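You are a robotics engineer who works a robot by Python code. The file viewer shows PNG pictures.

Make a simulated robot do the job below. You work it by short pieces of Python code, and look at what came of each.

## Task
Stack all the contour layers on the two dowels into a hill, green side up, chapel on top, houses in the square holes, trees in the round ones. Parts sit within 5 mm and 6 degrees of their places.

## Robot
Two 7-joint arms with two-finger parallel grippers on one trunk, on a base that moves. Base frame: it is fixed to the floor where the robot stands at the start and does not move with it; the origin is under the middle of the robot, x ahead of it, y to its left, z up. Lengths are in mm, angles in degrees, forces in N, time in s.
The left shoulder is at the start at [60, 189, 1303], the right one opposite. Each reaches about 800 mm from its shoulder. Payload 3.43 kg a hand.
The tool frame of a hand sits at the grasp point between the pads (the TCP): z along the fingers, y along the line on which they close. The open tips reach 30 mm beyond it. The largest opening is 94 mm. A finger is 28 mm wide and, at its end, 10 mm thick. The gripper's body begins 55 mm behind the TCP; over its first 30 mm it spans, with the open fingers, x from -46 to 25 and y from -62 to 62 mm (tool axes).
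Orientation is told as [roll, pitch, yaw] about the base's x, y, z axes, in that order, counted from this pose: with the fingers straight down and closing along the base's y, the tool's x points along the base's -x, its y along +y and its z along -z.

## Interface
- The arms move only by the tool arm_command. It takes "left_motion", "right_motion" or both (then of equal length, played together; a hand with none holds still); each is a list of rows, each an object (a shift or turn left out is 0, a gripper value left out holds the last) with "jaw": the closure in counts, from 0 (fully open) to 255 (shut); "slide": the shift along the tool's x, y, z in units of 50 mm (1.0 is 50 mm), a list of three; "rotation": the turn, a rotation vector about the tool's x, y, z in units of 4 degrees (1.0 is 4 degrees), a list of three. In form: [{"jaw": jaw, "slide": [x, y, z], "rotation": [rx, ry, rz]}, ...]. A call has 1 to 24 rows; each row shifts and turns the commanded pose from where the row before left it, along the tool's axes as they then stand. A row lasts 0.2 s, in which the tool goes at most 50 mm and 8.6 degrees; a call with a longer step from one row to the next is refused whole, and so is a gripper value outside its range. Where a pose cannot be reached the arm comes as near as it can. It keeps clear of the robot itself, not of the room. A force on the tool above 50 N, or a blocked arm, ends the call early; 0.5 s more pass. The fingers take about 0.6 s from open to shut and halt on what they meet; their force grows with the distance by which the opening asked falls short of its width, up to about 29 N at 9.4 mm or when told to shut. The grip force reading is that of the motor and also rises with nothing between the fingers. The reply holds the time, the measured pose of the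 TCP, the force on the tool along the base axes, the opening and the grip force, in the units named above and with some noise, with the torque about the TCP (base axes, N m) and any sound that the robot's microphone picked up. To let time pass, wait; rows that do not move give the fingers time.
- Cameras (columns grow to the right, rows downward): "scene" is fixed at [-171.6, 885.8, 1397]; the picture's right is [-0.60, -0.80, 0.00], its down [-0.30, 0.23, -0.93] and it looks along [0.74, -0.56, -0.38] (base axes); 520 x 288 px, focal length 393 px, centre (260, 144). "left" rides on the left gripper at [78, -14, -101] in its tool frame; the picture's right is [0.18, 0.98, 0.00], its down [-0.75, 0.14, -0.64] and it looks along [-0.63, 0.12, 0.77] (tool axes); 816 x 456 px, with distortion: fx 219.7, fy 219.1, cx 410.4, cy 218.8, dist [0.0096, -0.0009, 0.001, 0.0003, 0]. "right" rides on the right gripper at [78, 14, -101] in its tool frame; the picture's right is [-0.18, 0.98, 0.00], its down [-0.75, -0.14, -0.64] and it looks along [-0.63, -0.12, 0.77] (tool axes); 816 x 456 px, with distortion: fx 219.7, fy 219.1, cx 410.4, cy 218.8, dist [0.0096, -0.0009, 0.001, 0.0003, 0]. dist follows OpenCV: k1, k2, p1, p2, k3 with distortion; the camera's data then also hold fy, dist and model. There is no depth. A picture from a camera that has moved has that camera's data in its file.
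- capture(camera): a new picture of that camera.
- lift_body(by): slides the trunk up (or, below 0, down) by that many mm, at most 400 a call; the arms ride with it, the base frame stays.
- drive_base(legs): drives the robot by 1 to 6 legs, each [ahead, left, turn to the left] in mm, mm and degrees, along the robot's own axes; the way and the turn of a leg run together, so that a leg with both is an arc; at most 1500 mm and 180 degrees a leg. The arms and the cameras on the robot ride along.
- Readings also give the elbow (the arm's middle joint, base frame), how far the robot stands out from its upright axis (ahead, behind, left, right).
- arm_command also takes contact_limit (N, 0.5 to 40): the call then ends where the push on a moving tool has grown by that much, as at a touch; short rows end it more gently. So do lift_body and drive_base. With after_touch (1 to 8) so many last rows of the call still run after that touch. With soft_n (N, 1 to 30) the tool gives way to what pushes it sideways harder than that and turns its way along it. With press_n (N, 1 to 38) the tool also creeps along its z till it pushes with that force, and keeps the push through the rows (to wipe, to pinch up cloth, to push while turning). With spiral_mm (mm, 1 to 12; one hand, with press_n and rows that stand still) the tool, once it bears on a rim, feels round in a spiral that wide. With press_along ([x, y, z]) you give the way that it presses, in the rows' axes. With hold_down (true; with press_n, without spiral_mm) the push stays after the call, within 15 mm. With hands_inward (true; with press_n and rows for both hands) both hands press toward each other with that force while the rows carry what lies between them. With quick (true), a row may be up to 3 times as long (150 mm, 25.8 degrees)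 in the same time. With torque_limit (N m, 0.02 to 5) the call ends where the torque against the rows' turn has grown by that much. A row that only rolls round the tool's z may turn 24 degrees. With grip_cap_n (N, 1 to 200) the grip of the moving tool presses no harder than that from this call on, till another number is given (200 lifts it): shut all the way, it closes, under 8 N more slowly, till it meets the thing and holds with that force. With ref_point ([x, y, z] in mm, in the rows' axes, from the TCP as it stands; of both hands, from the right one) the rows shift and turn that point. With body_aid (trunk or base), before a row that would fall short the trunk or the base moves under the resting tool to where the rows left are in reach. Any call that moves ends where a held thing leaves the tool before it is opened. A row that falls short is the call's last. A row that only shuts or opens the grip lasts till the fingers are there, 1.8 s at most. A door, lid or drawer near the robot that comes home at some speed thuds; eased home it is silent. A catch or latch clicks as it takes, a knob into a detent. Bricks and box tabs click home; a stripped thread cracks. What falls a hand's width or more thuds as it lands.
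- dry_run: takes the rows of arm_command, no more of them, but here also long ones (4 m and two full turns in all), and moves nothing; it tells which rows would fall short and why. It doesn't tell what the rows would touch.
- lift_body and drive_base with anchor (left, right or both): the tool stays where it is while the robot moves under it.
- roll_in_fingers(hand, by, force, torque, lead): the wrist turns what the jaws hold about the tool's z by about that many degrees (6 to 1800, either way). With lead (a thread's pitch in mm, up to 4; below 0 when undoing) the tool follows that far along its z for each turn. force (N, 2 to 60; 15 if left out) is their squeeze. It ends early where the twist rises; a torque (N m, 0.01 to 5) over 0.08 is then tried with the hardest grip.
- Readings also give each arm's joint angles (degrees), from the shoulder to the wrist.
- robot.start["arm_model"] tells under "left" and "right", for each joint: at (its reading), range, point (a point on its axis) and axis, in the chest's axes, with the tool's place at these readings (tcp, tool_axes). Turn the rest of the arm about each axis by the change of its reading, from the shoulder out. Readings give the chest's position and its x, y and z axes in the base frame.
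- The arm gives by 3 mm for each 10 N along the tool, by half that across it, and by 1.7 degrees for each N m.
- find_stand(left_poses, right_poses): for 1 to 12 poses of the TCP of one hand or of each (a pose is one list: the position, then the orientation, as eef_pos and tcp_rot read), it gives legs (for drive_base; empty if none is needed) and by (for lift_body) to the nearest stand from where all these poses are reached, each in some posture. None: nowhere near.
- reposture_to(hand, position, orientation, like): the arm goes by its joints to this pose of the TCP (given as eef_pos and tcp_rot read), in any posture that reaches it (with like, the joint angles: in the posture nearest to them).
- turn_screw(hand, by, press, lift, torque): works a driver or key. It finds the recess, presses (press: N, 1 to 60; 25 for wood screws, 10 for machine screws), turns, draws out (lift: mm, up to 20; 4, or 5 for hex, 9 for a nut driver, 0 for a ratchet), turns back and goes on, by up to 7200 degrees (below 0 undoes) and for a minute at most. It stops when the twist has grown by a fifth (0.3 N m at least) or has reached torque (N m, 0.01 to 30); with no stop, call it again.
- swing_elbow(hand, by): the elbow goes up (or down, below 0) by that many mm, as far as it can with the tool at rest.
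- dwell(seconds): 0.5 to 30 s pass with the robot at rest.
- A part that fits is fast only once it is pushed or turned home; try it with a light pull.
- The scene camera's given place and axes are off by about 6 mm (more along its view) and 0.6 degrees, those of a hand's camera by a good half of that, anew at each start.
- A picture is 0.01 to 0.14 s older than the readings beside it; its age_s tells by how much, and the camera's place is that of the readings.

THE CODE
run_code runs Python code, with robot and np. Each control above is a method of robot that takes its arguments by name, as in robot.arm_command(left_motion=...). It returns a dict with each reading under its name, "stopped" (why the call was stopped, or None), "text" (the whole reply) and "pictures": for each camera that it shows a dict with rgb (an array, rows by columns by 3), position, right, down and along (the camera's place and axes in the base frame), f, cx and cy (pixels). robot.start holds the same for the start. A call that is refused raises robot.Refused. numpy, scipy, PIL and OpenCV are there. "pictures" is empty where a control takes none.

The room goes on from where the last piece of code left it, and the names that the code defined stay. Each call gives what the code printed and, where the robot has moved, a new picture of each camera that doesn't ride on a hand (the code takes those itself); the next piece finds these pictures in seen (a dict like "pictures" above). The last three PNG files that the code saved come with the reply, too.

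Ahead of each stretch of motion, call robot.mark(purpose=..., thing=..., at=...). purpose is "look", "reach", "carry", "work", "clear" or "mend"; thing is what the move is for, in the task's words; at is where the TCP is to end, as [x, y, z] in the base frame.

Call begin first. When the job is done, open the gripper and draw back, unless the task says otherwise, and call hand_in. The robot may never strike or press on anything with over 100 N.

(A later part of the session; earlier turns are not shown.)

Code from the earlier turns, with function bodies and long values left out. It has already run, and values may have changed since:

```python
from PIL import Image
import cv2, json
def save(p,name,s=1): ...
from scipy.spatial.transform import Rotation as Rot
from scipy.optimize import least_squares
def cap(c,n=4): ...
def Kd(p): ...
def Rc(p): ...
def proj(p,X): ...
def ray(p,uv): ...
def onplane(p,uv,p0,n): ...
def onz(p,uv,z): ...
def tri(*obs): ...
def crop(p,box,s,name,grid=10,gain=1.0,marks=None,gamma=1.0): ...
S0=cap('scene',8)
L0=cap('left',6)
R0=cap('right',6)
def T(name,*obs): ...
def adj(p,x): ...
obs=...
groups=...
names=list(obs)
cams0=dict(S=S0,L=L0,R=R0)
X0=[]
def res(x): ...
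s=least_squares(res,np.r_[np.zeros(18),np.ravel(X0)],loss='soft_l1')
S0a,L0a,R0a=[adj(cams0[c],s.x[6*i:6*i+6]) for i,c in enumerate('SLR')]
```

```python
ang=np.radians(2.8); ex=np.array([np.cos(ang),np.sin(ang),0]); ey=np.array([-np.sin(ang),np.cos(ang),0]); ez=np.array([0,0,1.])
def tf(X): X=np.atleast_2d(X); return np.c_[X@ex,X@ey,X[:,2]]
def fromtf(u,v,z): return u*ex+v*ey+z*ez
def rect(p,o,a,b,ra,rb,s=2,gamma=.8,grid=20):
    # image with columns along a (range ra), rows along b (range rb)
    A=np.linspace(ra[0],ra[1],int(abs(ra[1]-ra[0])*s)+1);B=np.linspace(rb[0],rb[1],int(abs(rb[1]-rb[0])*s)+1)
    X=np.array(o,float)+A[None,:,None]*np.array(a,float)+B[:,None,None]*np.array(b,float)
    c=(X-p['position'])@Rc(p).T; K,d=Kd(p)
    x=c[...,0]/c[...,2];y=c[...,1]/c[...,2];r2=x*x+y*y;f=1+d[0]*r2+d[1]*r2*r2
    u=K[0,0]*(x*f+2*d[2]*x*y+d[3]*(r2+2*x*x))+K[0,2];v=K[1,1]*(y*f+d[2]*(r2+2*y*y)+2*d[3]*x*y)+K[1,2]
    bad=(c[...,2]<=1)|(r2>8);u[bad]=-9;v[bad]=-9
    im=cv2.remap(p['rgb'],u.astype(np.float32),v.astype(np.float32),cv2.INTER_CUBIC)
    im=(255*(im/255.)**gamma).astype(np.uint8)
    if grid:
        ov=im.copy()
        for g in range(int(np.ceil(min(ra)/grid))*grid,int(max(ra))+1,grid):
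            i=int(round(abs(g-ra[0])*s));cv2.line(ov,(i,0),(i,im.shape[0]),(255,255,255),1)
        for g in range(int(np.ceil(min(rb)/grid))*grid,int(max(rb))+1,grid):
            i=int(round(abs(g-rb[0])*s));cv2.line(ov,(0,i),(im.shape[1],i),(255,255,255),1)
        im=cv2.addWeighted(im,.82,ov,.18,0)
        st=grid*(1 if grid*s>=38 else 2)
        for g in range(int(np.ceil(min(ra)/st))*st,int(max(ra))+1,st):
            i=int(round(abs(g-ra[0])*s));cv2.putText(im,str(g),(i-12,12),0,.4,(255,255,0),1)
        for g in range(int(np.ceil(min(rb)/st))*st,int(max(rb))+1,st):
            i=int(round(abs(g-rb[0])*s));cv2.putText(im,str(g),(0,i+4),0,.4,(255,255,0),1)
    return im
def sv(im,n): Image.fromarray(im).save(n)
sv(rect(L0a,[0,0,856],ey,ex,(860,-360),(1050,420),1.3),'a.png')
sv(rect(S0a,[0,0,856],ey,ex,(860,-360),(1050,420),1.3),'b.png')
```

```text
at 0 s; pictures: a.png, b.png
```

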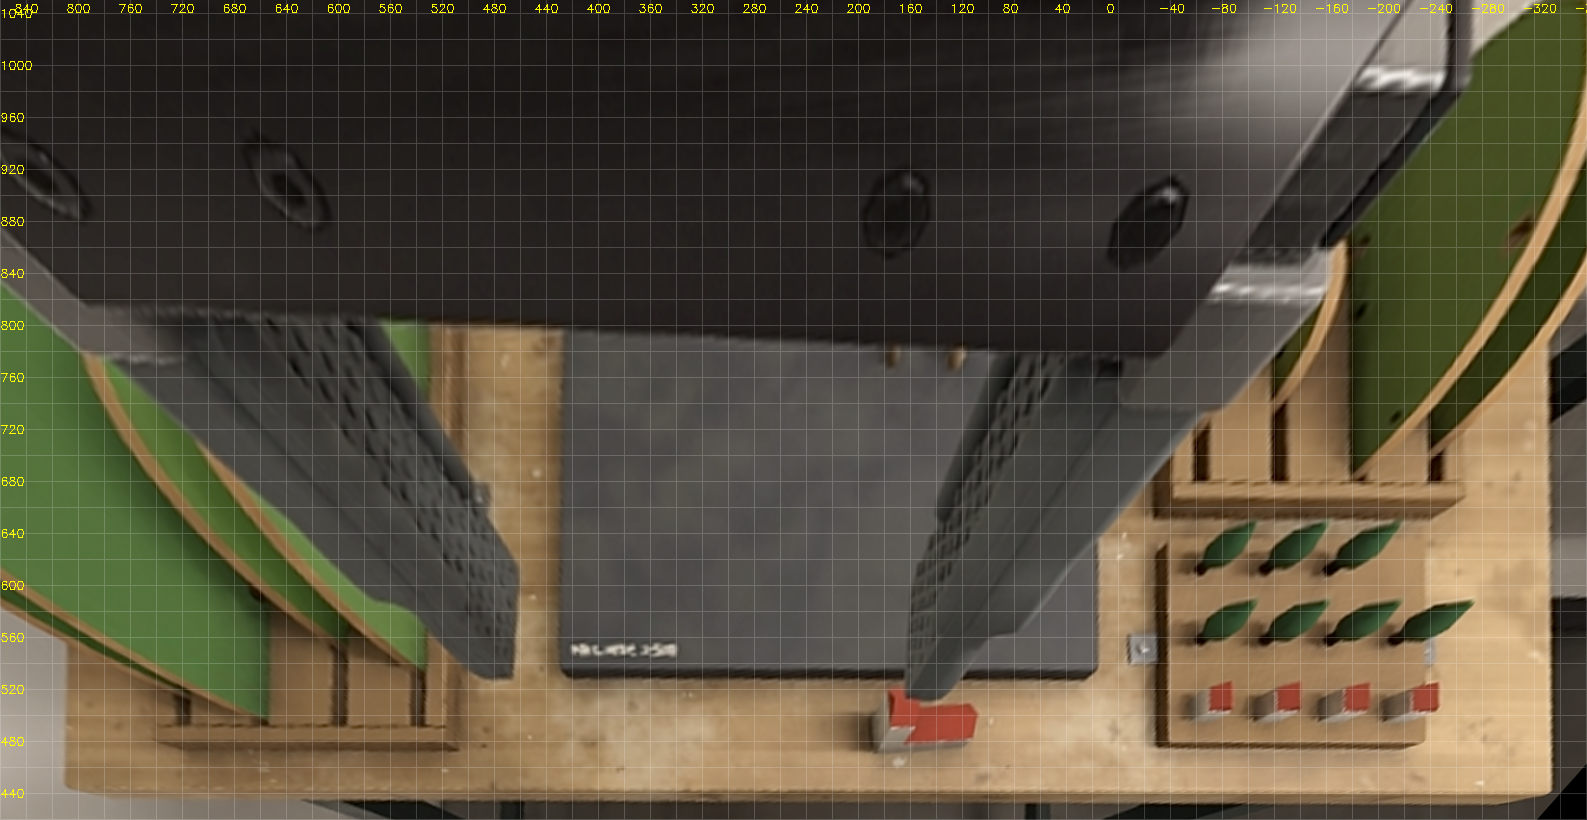

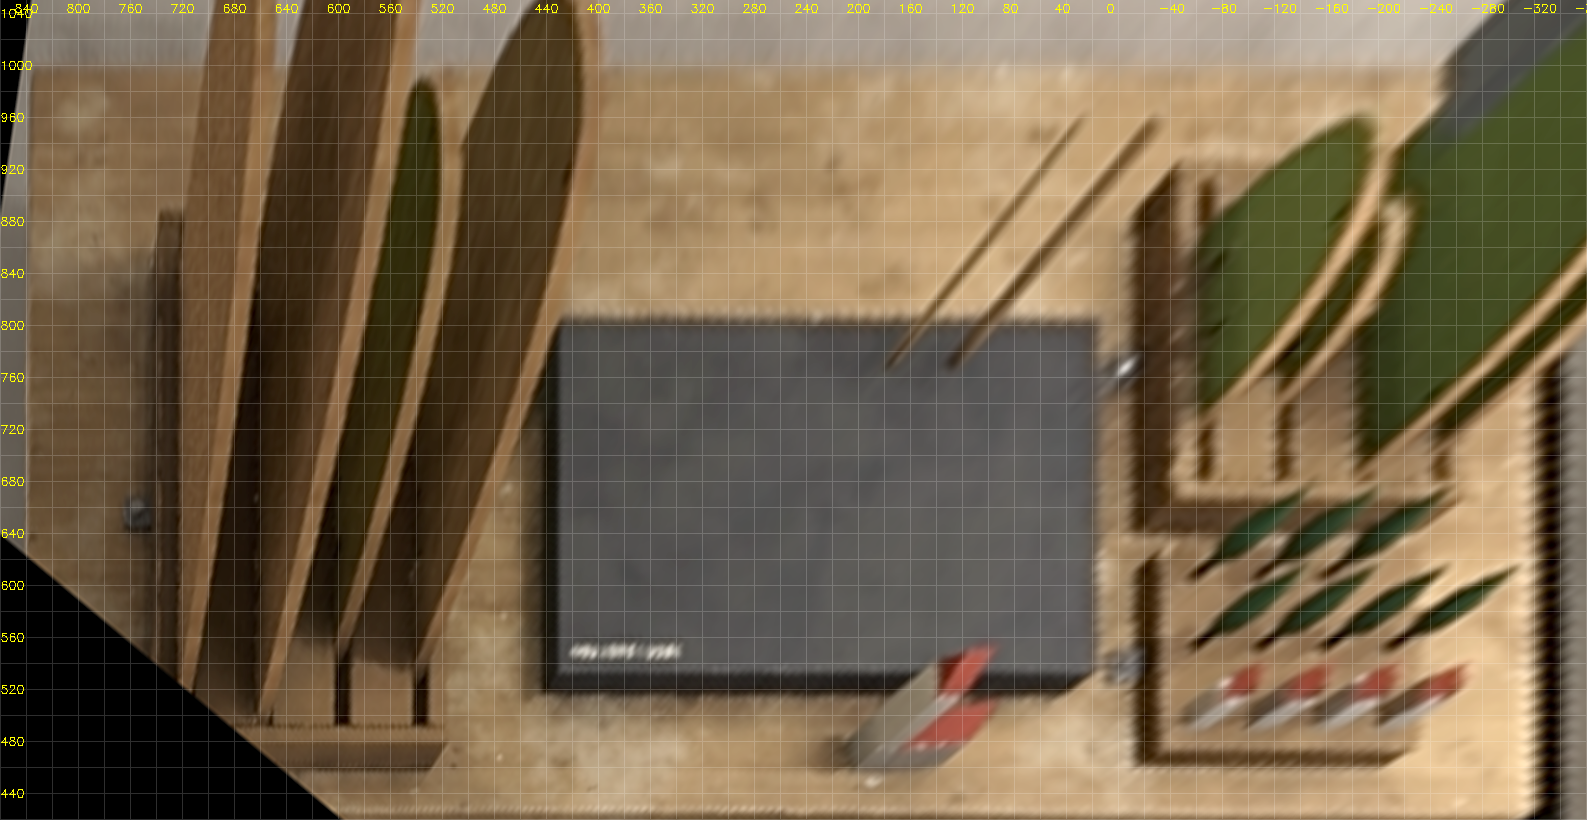

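```python
ims=[rect(S0a,ey*v,ex,ez,(460,920),(1110,830),1.7) for v in (543,603,663,723)]
sv(np.vstack([np.hstack(ims[:2]),np.hstack(ims[2:])]),'a.png')
ims=[rect(S0a,ey*v,ex,ez,(660,940),(1020,840),2.8) for v in (-61,-121,-181,-241)]
sv(np.vstack([np.hstack(ims[:2]),np.hstack(ims[2:])]),'b.png')
ims=[rect(L0a,ey*v,ex,ez,(460,920),(1110,830),1.7) for v in (653,713)]+[rect(L0a,ey*v,ex,ez,(560,1020),(1110,830),1.7) for v in (-181,-241)]
sv(np.vstack([np.hstack(ims[:2]),np.hstack(ims[2:])]),'c.png')
```

```text
at 0 s; pictures: a.png, b.png, c.png
```

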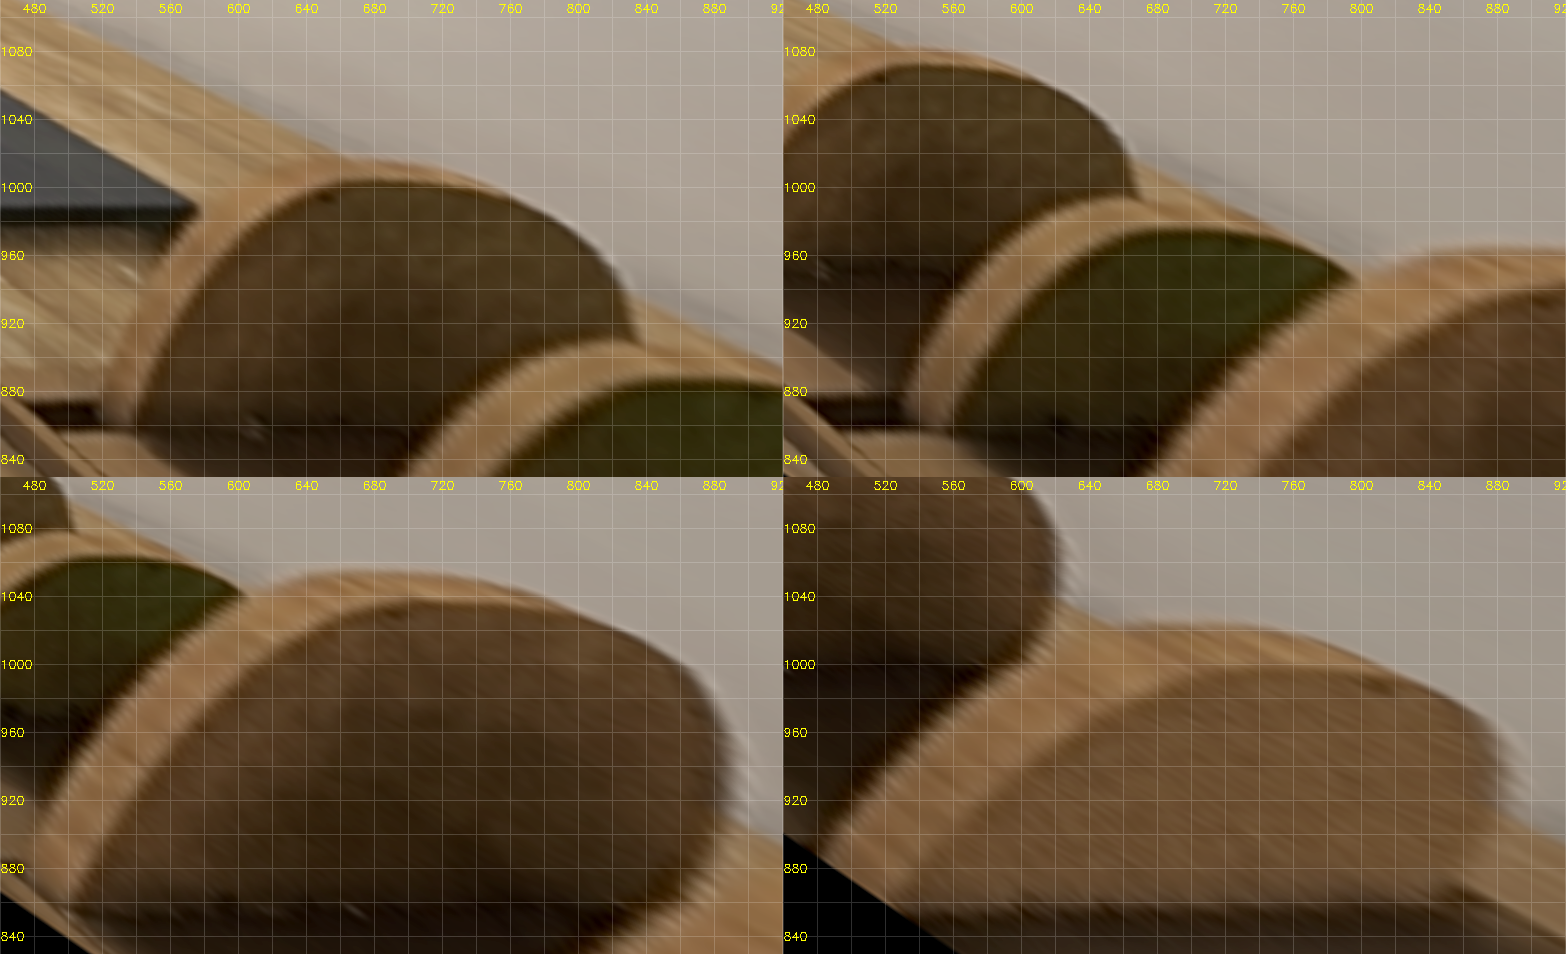

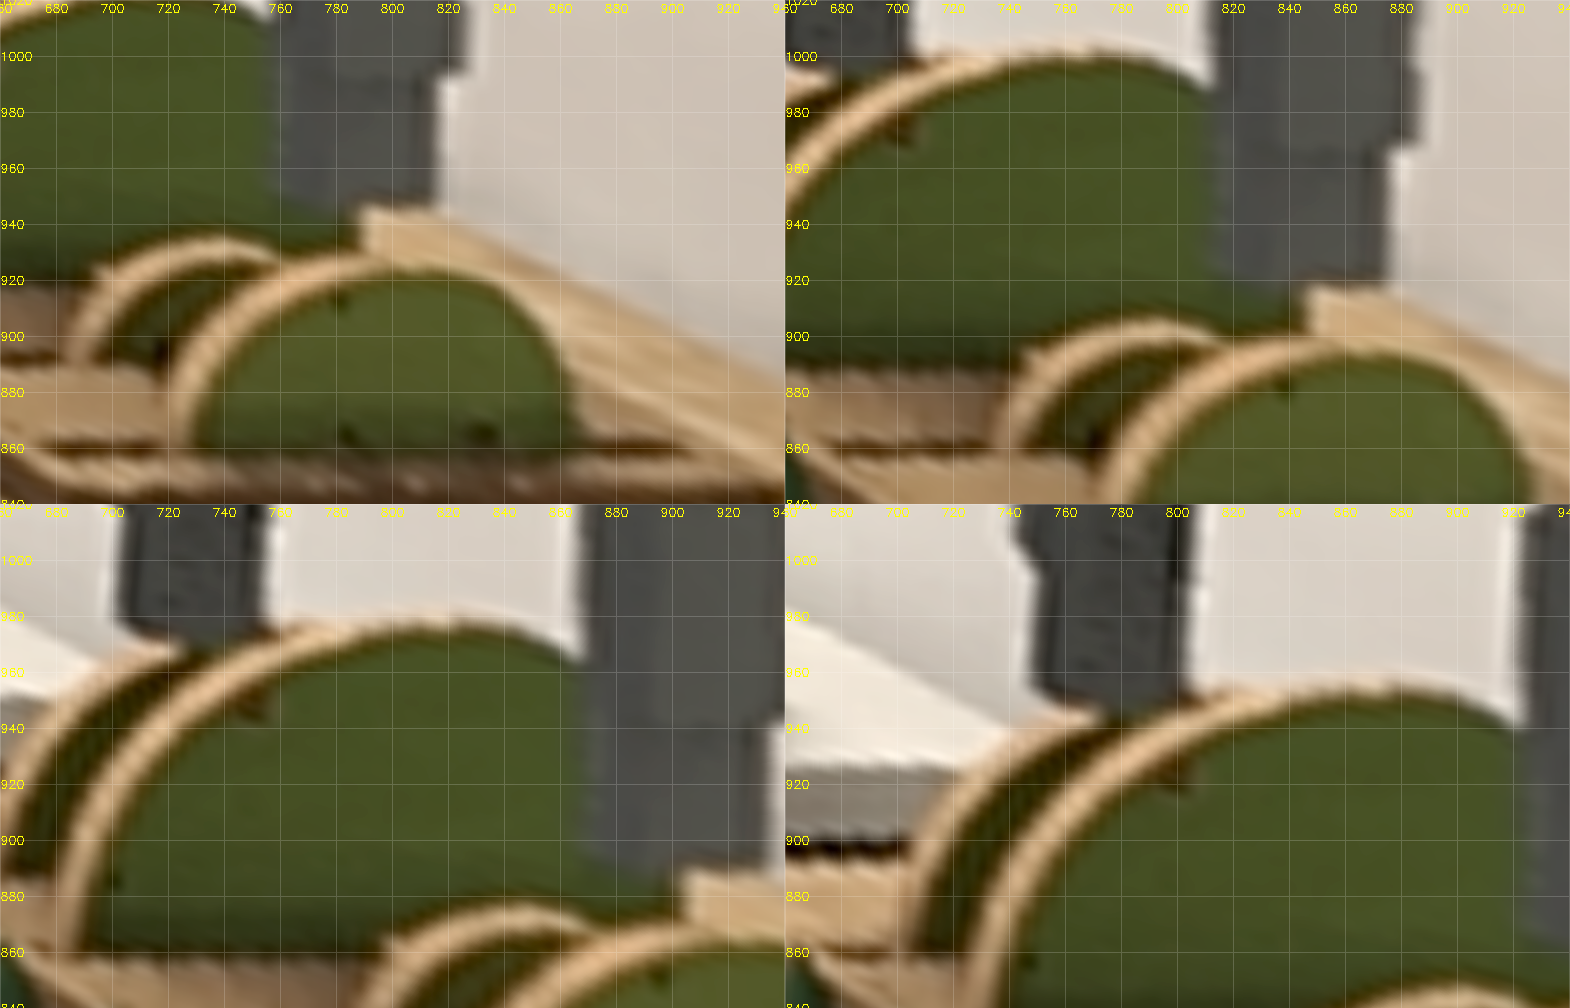

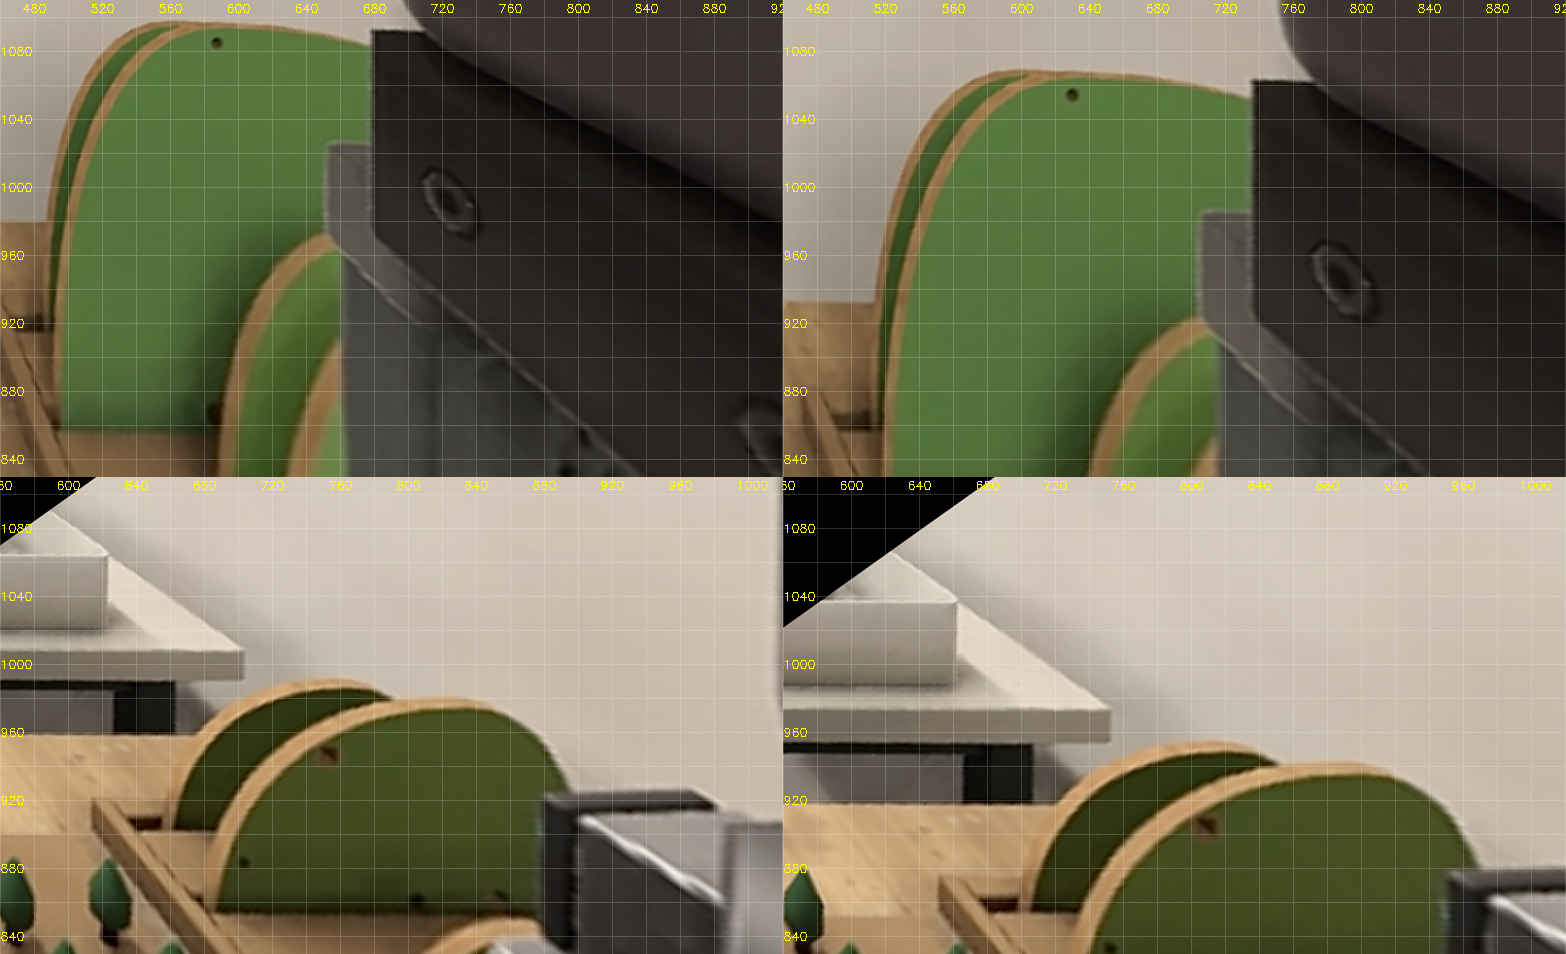

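```python
X,e=tri((S0a,(100,169.7)),(L0a,(624.2,296.6)));print(tf(X),e)
rows=[]
for lean in (4,7):
    t=np.radians(lean); b=ez*np.cos(t)+ey*np.sin(t)
    rows.append(np.hstack([rect(S0a,ey*663+ez*856,ex,b,(460,920),(270,-20),1.7),rect(L0a,ey*653+ez*856,ex,b,(460,920),(270,-20),1.7)]))
sv(np.vstack(rows),'a.png')
t=np.radians(6); b=ez*np.cos(t)+ey*np.sin(t)
ims=[rect(S0a,ey*v+ez*856,ex,b,(460,920),(270,-20),1.7) for v in (543,603,663,723)]
sv(np.vstack([np.hstack(ims[:2]),np.hstack(ims[2:])]),'b.png')
ims=[rect(L0a,ey*v+ez*856,ex,b,(460,920),(270,-20),1.7) for v in (533,593,653,713)]
sv(np.vstack([np.hstack(ims[:2]),np.hstack(ims[2:])]),'c.png')
```

```text
[[ 610.27  685.57 1067.59]] [array([-0. , -0.1]), array([-0. , -0.1])]
at 0 s; pictures: a.png, b.png, c.png
```

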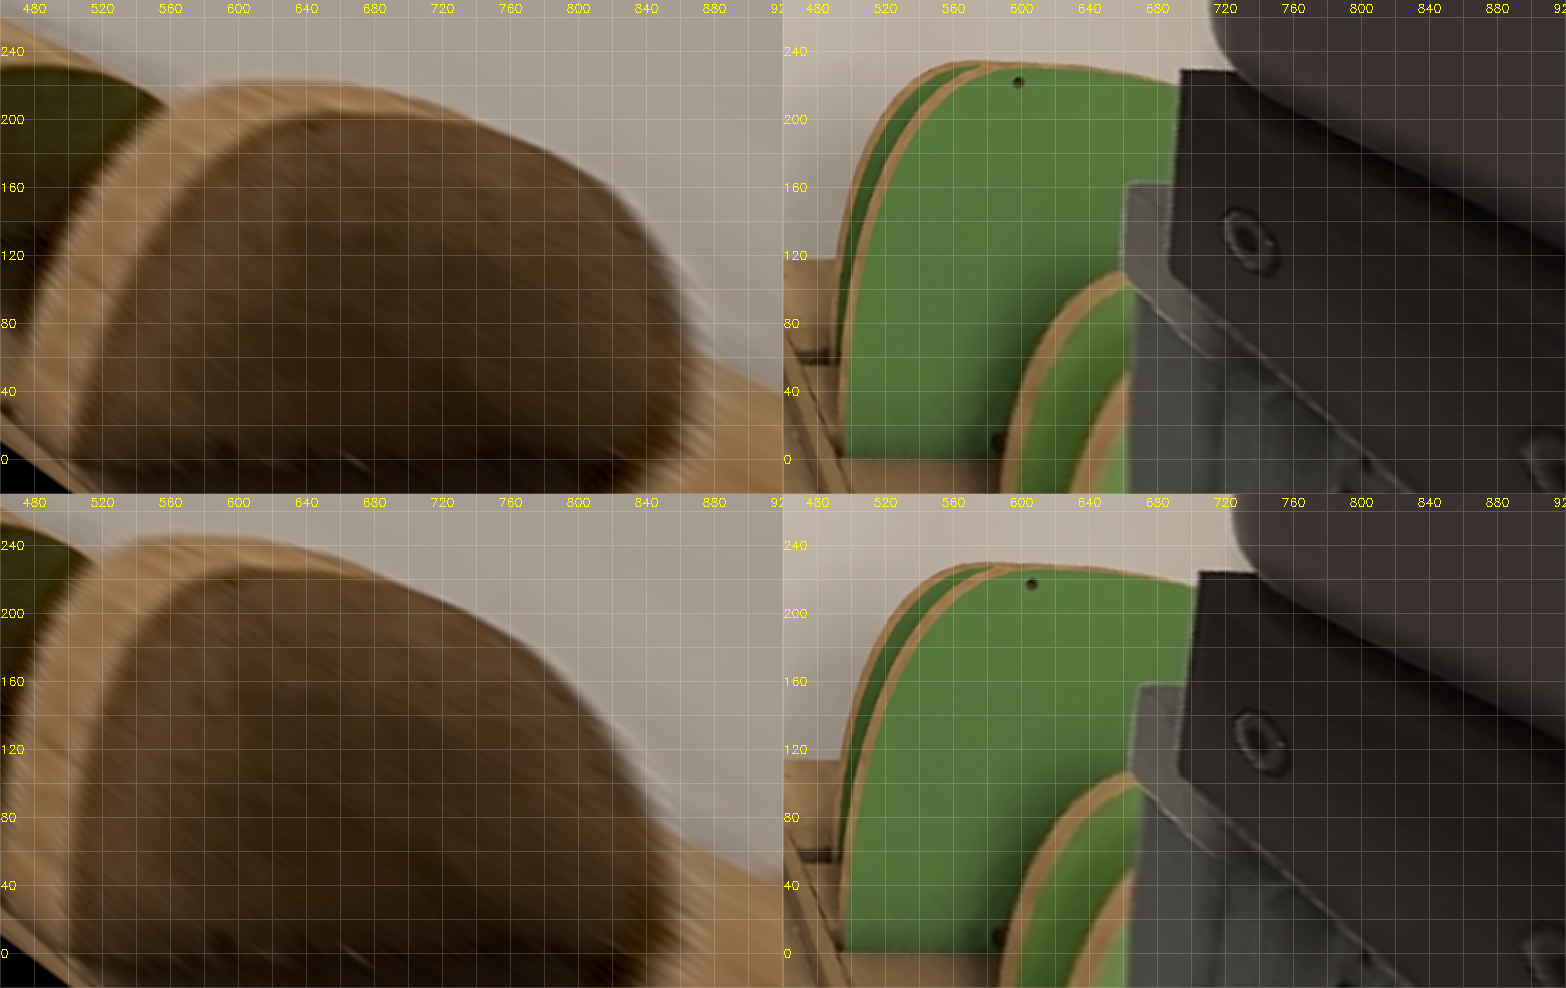

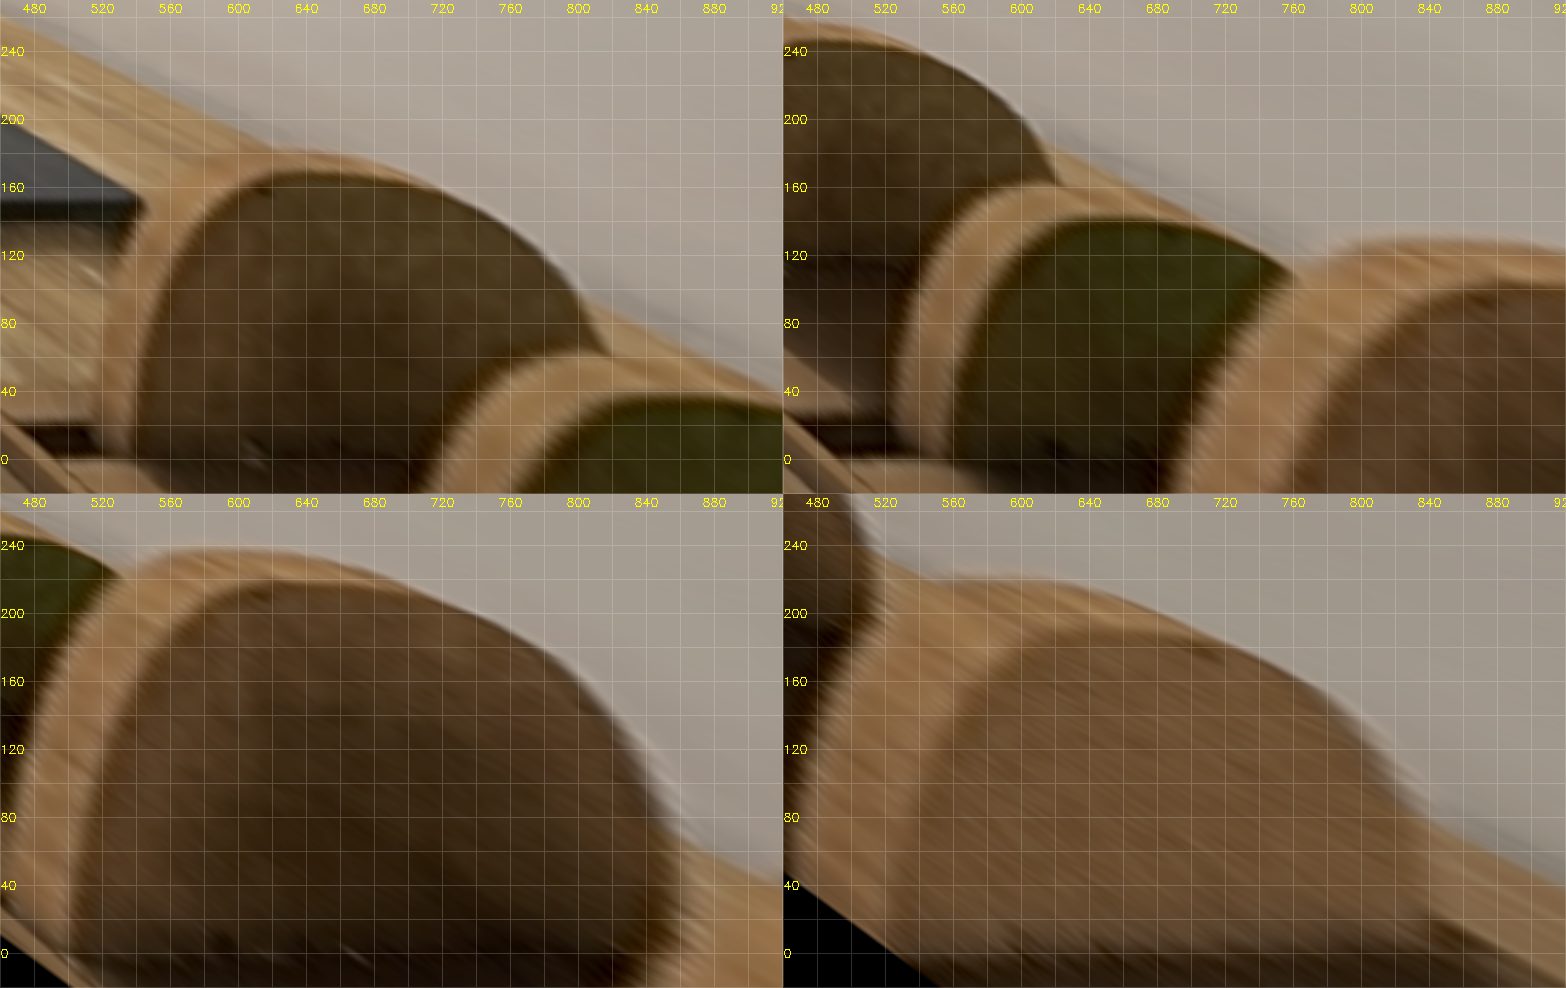

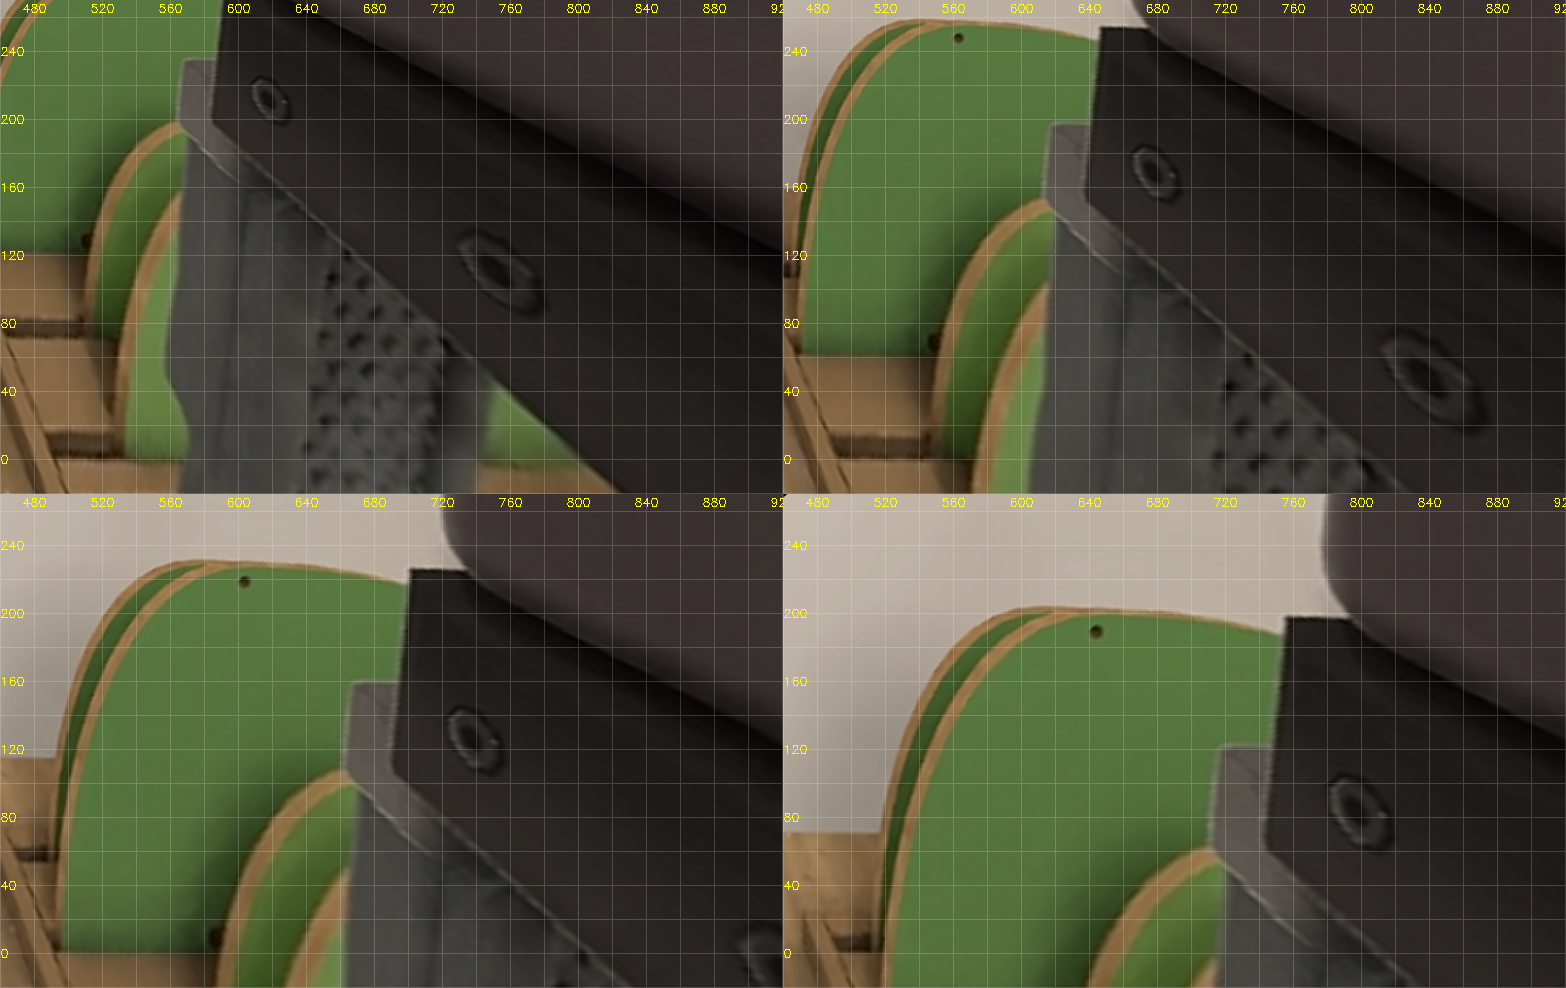

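```python
crop(S0,(280,0,390,135),8,'a.png',gamma=.6)
st=robot.start
def Rfrom(rpy):
    return Rot.from_euler('xyz',rpy,degrees=True).as_matrix()@np.diag([-1.,1,-1])
def rpyfrom(R): return Rot.from_matrix(R@np.diag([-1.,1,-1])).as_euler('xyz',degrees=True)
CAMT={'left':(np.array([78,-14,-101.]),np.array([[.18,.98,0],[-.75,.14,-.64],[-.63,.12,.77]])),'right':(np.array([78,14,-101.]),np.array([[-.18,.98,0],[-.75,-.14,-.64],[-.63,-.12,.77]]))}
def toolcam(h):
    p=dict(L0 if h=='left' else R0); p['position']=CAMT[h][0]; p['right'],p['down'],p['along']=CAMT[h][1]; return p
r=robot.capture(camera='left'); print(r.keys())
pl=toolcam('left')
sv(rect(pl,[25,0,0],[0,1,0],[0,0,1],(-80,80),(-30,-110),8,grid=5,gamma=.5),'b.png')
sv(rect(pl,[14,0,0],[0,1,0],[0,0,1],(-80,80),(45,-65),8,grid=5,gamma=.5),'c.png')
print(Rc(L0)@Rfrom(st['left_tcp_rot']), Rfrom(st['left_tcp_rot']).T@(L0['position']-st['left_eef_pos']))
print(Rc(R0)@Rfrom(st['right_tcp_rot']), Rfrom(st['right_tcp_rot']).T@(R0['position']-st['right_eef_pos']))
for i in range(4):
    p=robot.capture(camera='left')['pictures']['left'];print(p['position'],p['along']*1000)
```

```text
dict_keys(['stopped', 'text', 'taken', 'pictures'])
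[[ 0.18  0.98  0.  ]
 [-0.75  0.14 -0.64]
 [-0.63  0.12  0.77]] [  76.78  -14.3  -101.67]
[[-0.18  0.98  0.  ]
 [-0.75 -0.14 -0.64]
 [-0.63 -0.12  0.76]] [ 79.75  13.67 -99.5 ]
[ 311.2  296.8 1274.6] [ 629.6  116.9 -768.1]
[ 311.2  296.8 1274.6] [ 629.6  116.9 -768.1]
[ 311.2  296.8 1274.6] [ 629.6  116.9 -768.1]
[ 311.2  296.8 1274.6] [ 629.6  116.9 -768.1]
at 0 s; pictures: a.png, b.png, c.png
```

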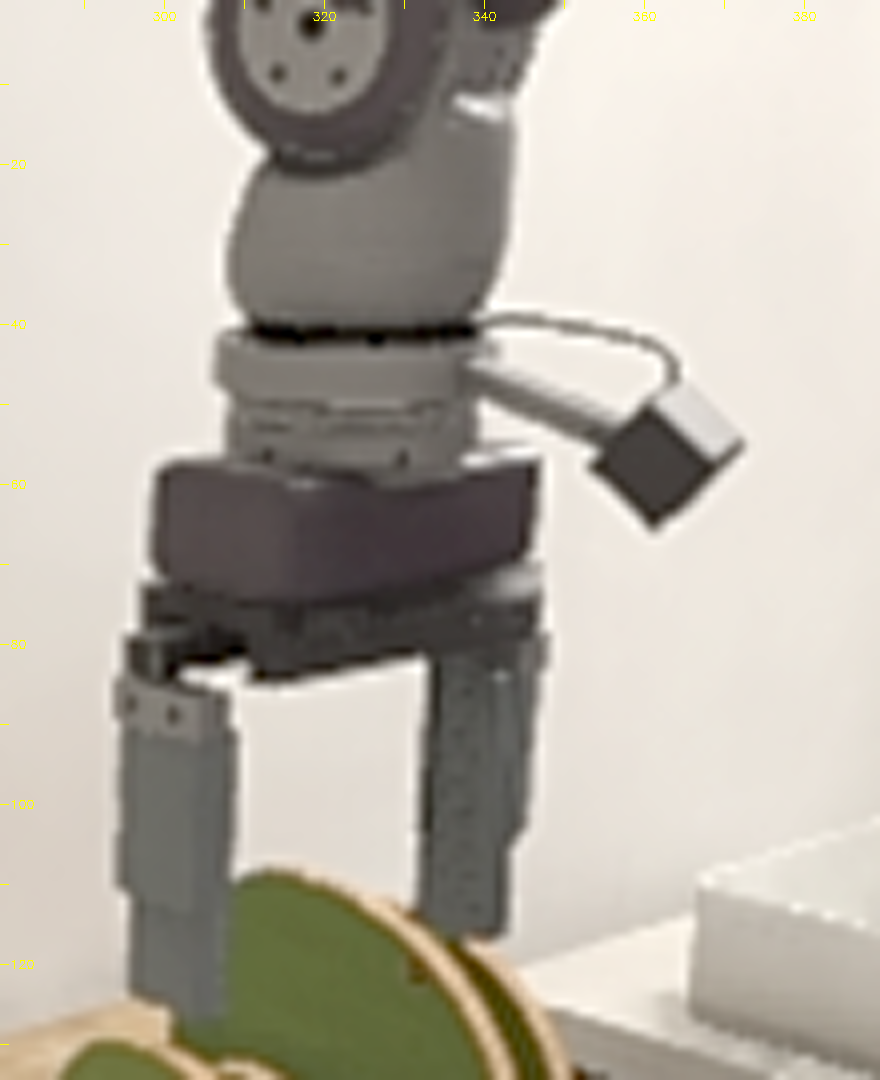

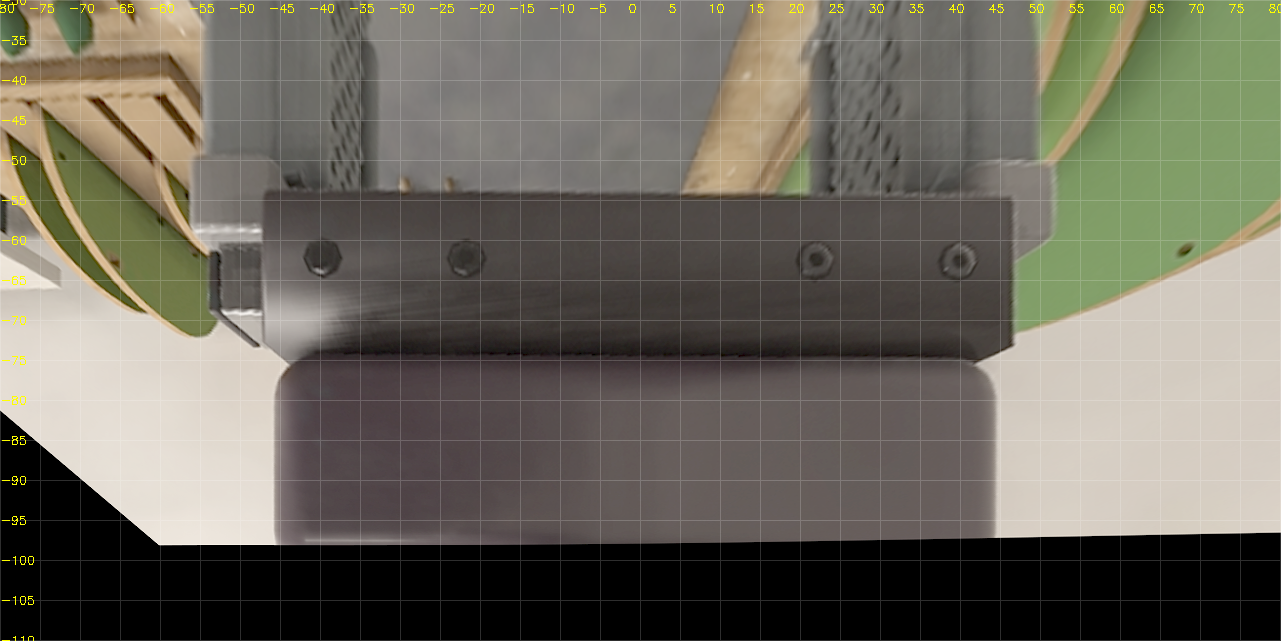

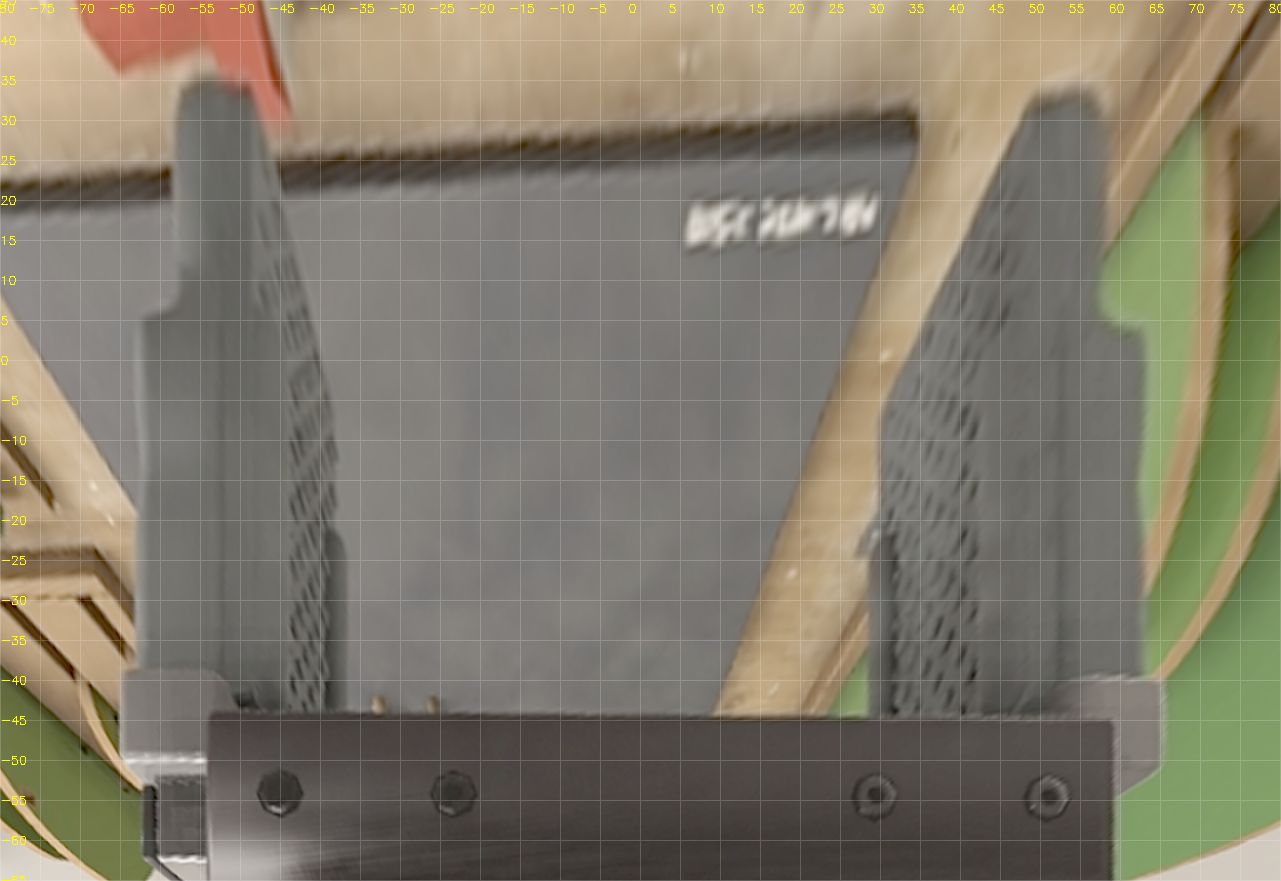

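```python
for i in range(4):
    r=robot.dwell(seconds=0.5)
    p=robot.capture(camera='left')['pictures']['left']
    print(r['left_eef_pos'],r['left_tcp_rot'],r['right_eef_pos'],r['robot x, y, heading'],r['chest position'],r['left_force'],p['position'],p['along']*1000)
print(r['text'])
last=r
```

```text
[387.5, 310.7, 1173.1] [0.0, 0.1, 0.0] [365.8, -376.3, 1136.3] [1.2, -4.2, 0.1] [1.8, -0.6, 1301.9] [0.4, -0.1, 0.0] [ 311.   296.3 1275. ] [ 628.8  117.1 -768.7]
[387.6, 310.7, 1173.0] [0.0, 0.1, 0.0] [365.8, -376.3, 1136.2] [1.2, -4.2, 0.1] [1.8, -0.5, 1301.9] [0.2, 0.6, 0.6] [ 311.   296.4 1275. ] [ 628.8  117.  -768.7]
[387.6, 310.7, 1173.0] [0.0, 0.1, 0.0] [365.8, -376.3, 1136.3] [1.2, -4.2, 0.1] [1.8, -0.5, 1301.9] [0.2, 0.5, -0.3] [ 311.1  296.4 1275. ] [ 628.8  117.  -768.7]
[387.6, 310.7, 1173.0] [0.0, 0.1, 0.0] [365.8, -376.3, 1136.3] [1.2, -4.2, 0.1] [1.8, -0.5, 1301.9] [-0.6, 0.7, -0.7] [ 311.1  296.4 1275. ] [ 628.8  117.  -768.7]
time: 2.0
left_eef_pos: [387.6, 310.7, 1173.0]
left_tcp_rot: [0.0, 0.1, 0.0]
left_force: [-0.6, 0.7, -0.7]
left_mean force: [-0.08, 0.36, 0.26]
left_wrist_torque: [-0.02, 0.02, 0.04]
left_grip_width: 94.1
left_finger_force: 0.1
left_joint angles: [20.5, 19.7, 8.3, 115.5, 0.0, 36.5, -20.5]
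left_elbow: [208.1, 242.9, 1579.6]
right_eef_pos: [365.8, -376.3, 1136.3]
right_tcp_rot: [0.1, 0.2, 0.0]
right_force: [0.5, 0.1, -1.0]
right_mean force: [0.1, -0.03, 0.12]
right_wrist_torque: [0.02, -0.02, 0.0]
right_grip_width: 94.0
right_finger_force: 0.2
right_joint angles: [31.8, 17.3, 25.1, 104.3, 0.0, 33.3, -31.8]
right_elbow: [211.9, -284.8, 1549.9]
trunk travel left (down, up): [-875.0, 115.0]
robot x, y, heading: [1.2, -4.2, 0.1]
stands out: [439.0, 230.0, 373.0, 439.0]
chest position: [1.8, -0.5, 1301.9]
chest axes: [[1.0, 0.0, -0.0013], [0.0, 1.0, 0.0002], [0.0013, -0.0002, 1.0]]
at 2 s; pictures: scene
```

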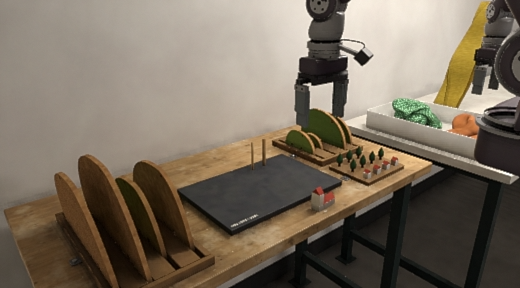

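```python
AM=robot.start['arm_model']
def rotm(a,t):
    x,y,z=a;c=np.cos(t);s=np.sin(t);C=1-c
    return np.array([[c+x*x*C,x*y*C-z*s,x*z*C+y*s],[y*x*C+z*s,c+y*y*C,y*z*C-x*s],[z*x*C-y*s,z*y*C+x*s,c+z*z*C]])
ARM={}
for h in AM:
    m=AM[h];ax=np.array(m['axis']);ax/=np.linalg.norm(ax,axis=1)[:,None]
    ARM[h]=dict(at=np.array(m['at']),rg=np.array(m['range']),pt=np.array(m['point']),ax=ax,tcp=np.array(m['tcp']),R=np.array(m['tool_axes']).T)
def fk(h,q,full=False):
    m=ARM[h];R=np.eye(3);t=np.zeros(3);pts=[];axs=[]
    for i in range(7):
        pts.append(R@m['pt'][i]+t);axs.append(R@m['ax'][i])
        Ri=rotm(m['ax'][i],np.radians(q[i]-m['at'][i]));t=t+R@(m['pt'][i]-Ri@m['pt'][i]);R=R@Ri
    p=R@m['tcp']+t;Rt=R@m['R']
    return (p,Rt,np.array(pts),np.array(axs)) if full else (p,Rt)
def ik(h,p,R,chest,q0,it=80,mg=2):
    # chest=(x,y,z,heading)
    Rz=rotm([0,0,1],np.radians(chest[3]));p=Rz.T@(np.array(p,float)-chest[:3]);R=Rz.T@R
    m=ARM[h];q=np.array(q0,float);lo=m['rg'][:,0]+mg;hi=m['rg'][:,1]-mg;mid=(lo+hi)/2
    for k in range(it):
        pc,Rt,pts,axs=fk(h,q,True)
        e=np.r_[(p-pc)/200,cv2.Rodrigues(R@Rt.T)[0].ravel()]
        J=np.vstack([np.cross(axs,pc-pts).T/200,axs.T])
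        if np.linalg.norm(e)<2e-4 and k>12:break
        W=np.ones(7)
        for rep in range(3):
            Jw=J*W; Ji=Jw.T@np.linalg.inv(Jw@Jw.T+1e-3*np.eye(6))
            g=-((q-mid)/(hi-lo)*2)**3*0.05*(k<12)*W
            dq=np.degrees(Ji@e+g-Ji@(Jw@g))*W
            b=((q<=lo+1e-6)&(dq<0))|((q>=hi-1e-6)&(dq>0))
            if not b.any():break
            W[b]=0
        dq*=min(1,15/max(abs(dq).max(),1e-9));q=np.clip(q+dq,lo,hi)
    pc,Rt=fk(h,q)
    return q,np.linalg.norm(p-pc),np.degrees(np.linalg.norm(cv2.Rodrigues(R@Rt.T)[0]))
def frame(z,x=None,y=None):
    z=np.array(z,float);z/=np.linalg.norm(z)
    if x is not None:
        x=np.array(x,float);x=x-z*(x@z);x/=np.linalg.norm(x);y=np.cross(z,x)
    else:
        y=np.array(y,float);y=y-z*(y@z);y/=np.linalg.norm(y);x=np.cross(y,z)
    return np.c_[x,y,z]
ql=last['left_joint angles'];qr=last['right_joint angles']
t=np.radians(7); bL=ez*np.cos(t)+ey*np.sin(t); nL=ey*np.cos(t)-ez*np.sin(t)
def gpose(v0,u,h,phi=0,flip=False):
    z=-bL*np.cos(np.radians(phi))+ex*np.sin(np.radians(phi))
    return fromtf(u,v0,856)+bL*h,frame(z,y=-nL if flip else nL)
def ppose(u,v,z,phi=0,tilt=5,flip=False):
    d=ex*np.cos(np.radians(phi))+ey*np.sin(np.radians(phi));zz=d*np.cos(np.radians(tilt))-ez*np.sin(np.radians(tilt))
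    return fromtf(u,v,z),frame(zz,y=ez if flip else -ez)
for ch in [(100,300,1300,0),(150,300,1300,0),(150,300,1200,0),(150,300,1130,0),(200,300,1200,0),(150,400,1200,0)]:
    print(ch)
    for nm,(p,R) in dict(gC=gpose(658,720,205),gD=gpose(718,720,180),gDup=gpose(718,720,260),gB=gpose(598,690,135),pl=ppose(575,255,895),plh=ppose(575,255,980,tilt=0)).items():
        q,e1,e2=ik('left',p,R,np.array(ch,float),ql);print('  ',nm,q.round(0),round(e1,1),round(e2,1))
```

```text
(100, 300, 1300, 0)
   gC [ 26.  70.  -4.  59.   8.  53. -27.] 21.2 4.3
   gD [ 31.  75.  -3.  53.   7.  53. -32.] 30.3 5.9
   gDup [ 31.  71. -17.  68.   7.  53. -32.] 38.1 8.6
   gB [ 20.  73.   2.  59.   9.  48. -23.] 0.0 0.0
   pl [-15.  65.  93.   4. 162.  53. -77.] 52.6 35.5
   plh [-15.  35.  93.  35. 162.  53. -78.] 60.9 39.0
(150, 300, 1300, 0)
   gC [ 28.  68.  -8.  69.   8.  53. -30.] 2.6 0.9
   gD [ 33.  71.  -2.  59.   7.  53. -35.] 11.7 2.6
   gDup [ 34.  67. -16.  75.   7.  53. -35.] 22.7 5.4
   gB [ 22.  63.   7.  75.  11.  38. -28.] 0.0 0.0
   pl [-17.  68.  93.   4. 162.  53. -76.] 75.4 38.2
   plh [-17.  23.  93.  55. 162.  53. -78.] 66.2 43.9
(150, 300, 1200, 0)
   gC [ 28.  59. -18.  85.   8.  53. -29.] 21.1 4.6
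   gD [ 33.  64. -17.  78.   7.  53. -34.] 25.2 5.7
   gDup [ 34.  46.  -1.  75.   7.  53. -34.] 39.3 10.6
   gB [ 22.  51.   5.  81.   9.  47. -26.] 0.0 0.0
   pl [-16.  17.  93.  61. 162.  53. -76.] 60.8 41.0
   plh [-16.  -8.  93.  81. 162.  53. -78.] 62.3 40.4
(150, 300, 1130, 0)
   gC [ 28.  41.  -1.  81.   7.  53. -29.] 35.3 8.8
   gD [ 33.  46.  -0.  75.   7.  53. -34.] 34.9 9.8
   gDup [ 34.  39.  -3.  81.   7.  53. -34.] 62.5 13.8
   gB [ 22.  53. -16.  92.   8.  53. -24.] 2.2 0.9
   pl [-16.  -4.  93.  78. 162.  53. -76.] 59.0 38.6
   plh [-16. -16.  93.  83. 162.  53. -78.] 61.3 37.7
(200, 300, 1200, 0)
   gC [ 31.  48.  -6.  87.   8.  53. -32.] 8.3 1.7
   gD [ 36.  60. -17.  85.   7.  53. -38.] 12.0 2.8
   gDup [ 37.  42.  -1.  83.   7.  53. -38.] 29.9 7.8
   gB [ 25.  43.   8.  93.  10.  39. -30.] 0.0 0.0
   pl [-18.   8.  93.  75. 162.  53. -75.] 69.1 44.8
   plh [-17. -16.  93.  92. 162.  53. -77.] 70.2 43.4
(150, 400, 1200, 0)
   gC [ 18.  55. -17.  90.   8.  53. -20.] 6.8 1.5
   gD [ 24.  59. -16.  85.   8.  53. -26.] 7.7 1.8
   gDup [ 25.  41.  -1.  83.   8.  53. -26.] 25.5 6.7
   gB [ 10.  45.   7.  89.  11.  41. -16.] 0.0 0.0
   pl [-27.  29.  93.  42. 162.  53. -73.] 65.5 47.2
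   plh [-27.   5.  93.  62. 162.  53. -76.] 67.0 47.8
at 2 s; pictures: none, as the robot has not moved
```

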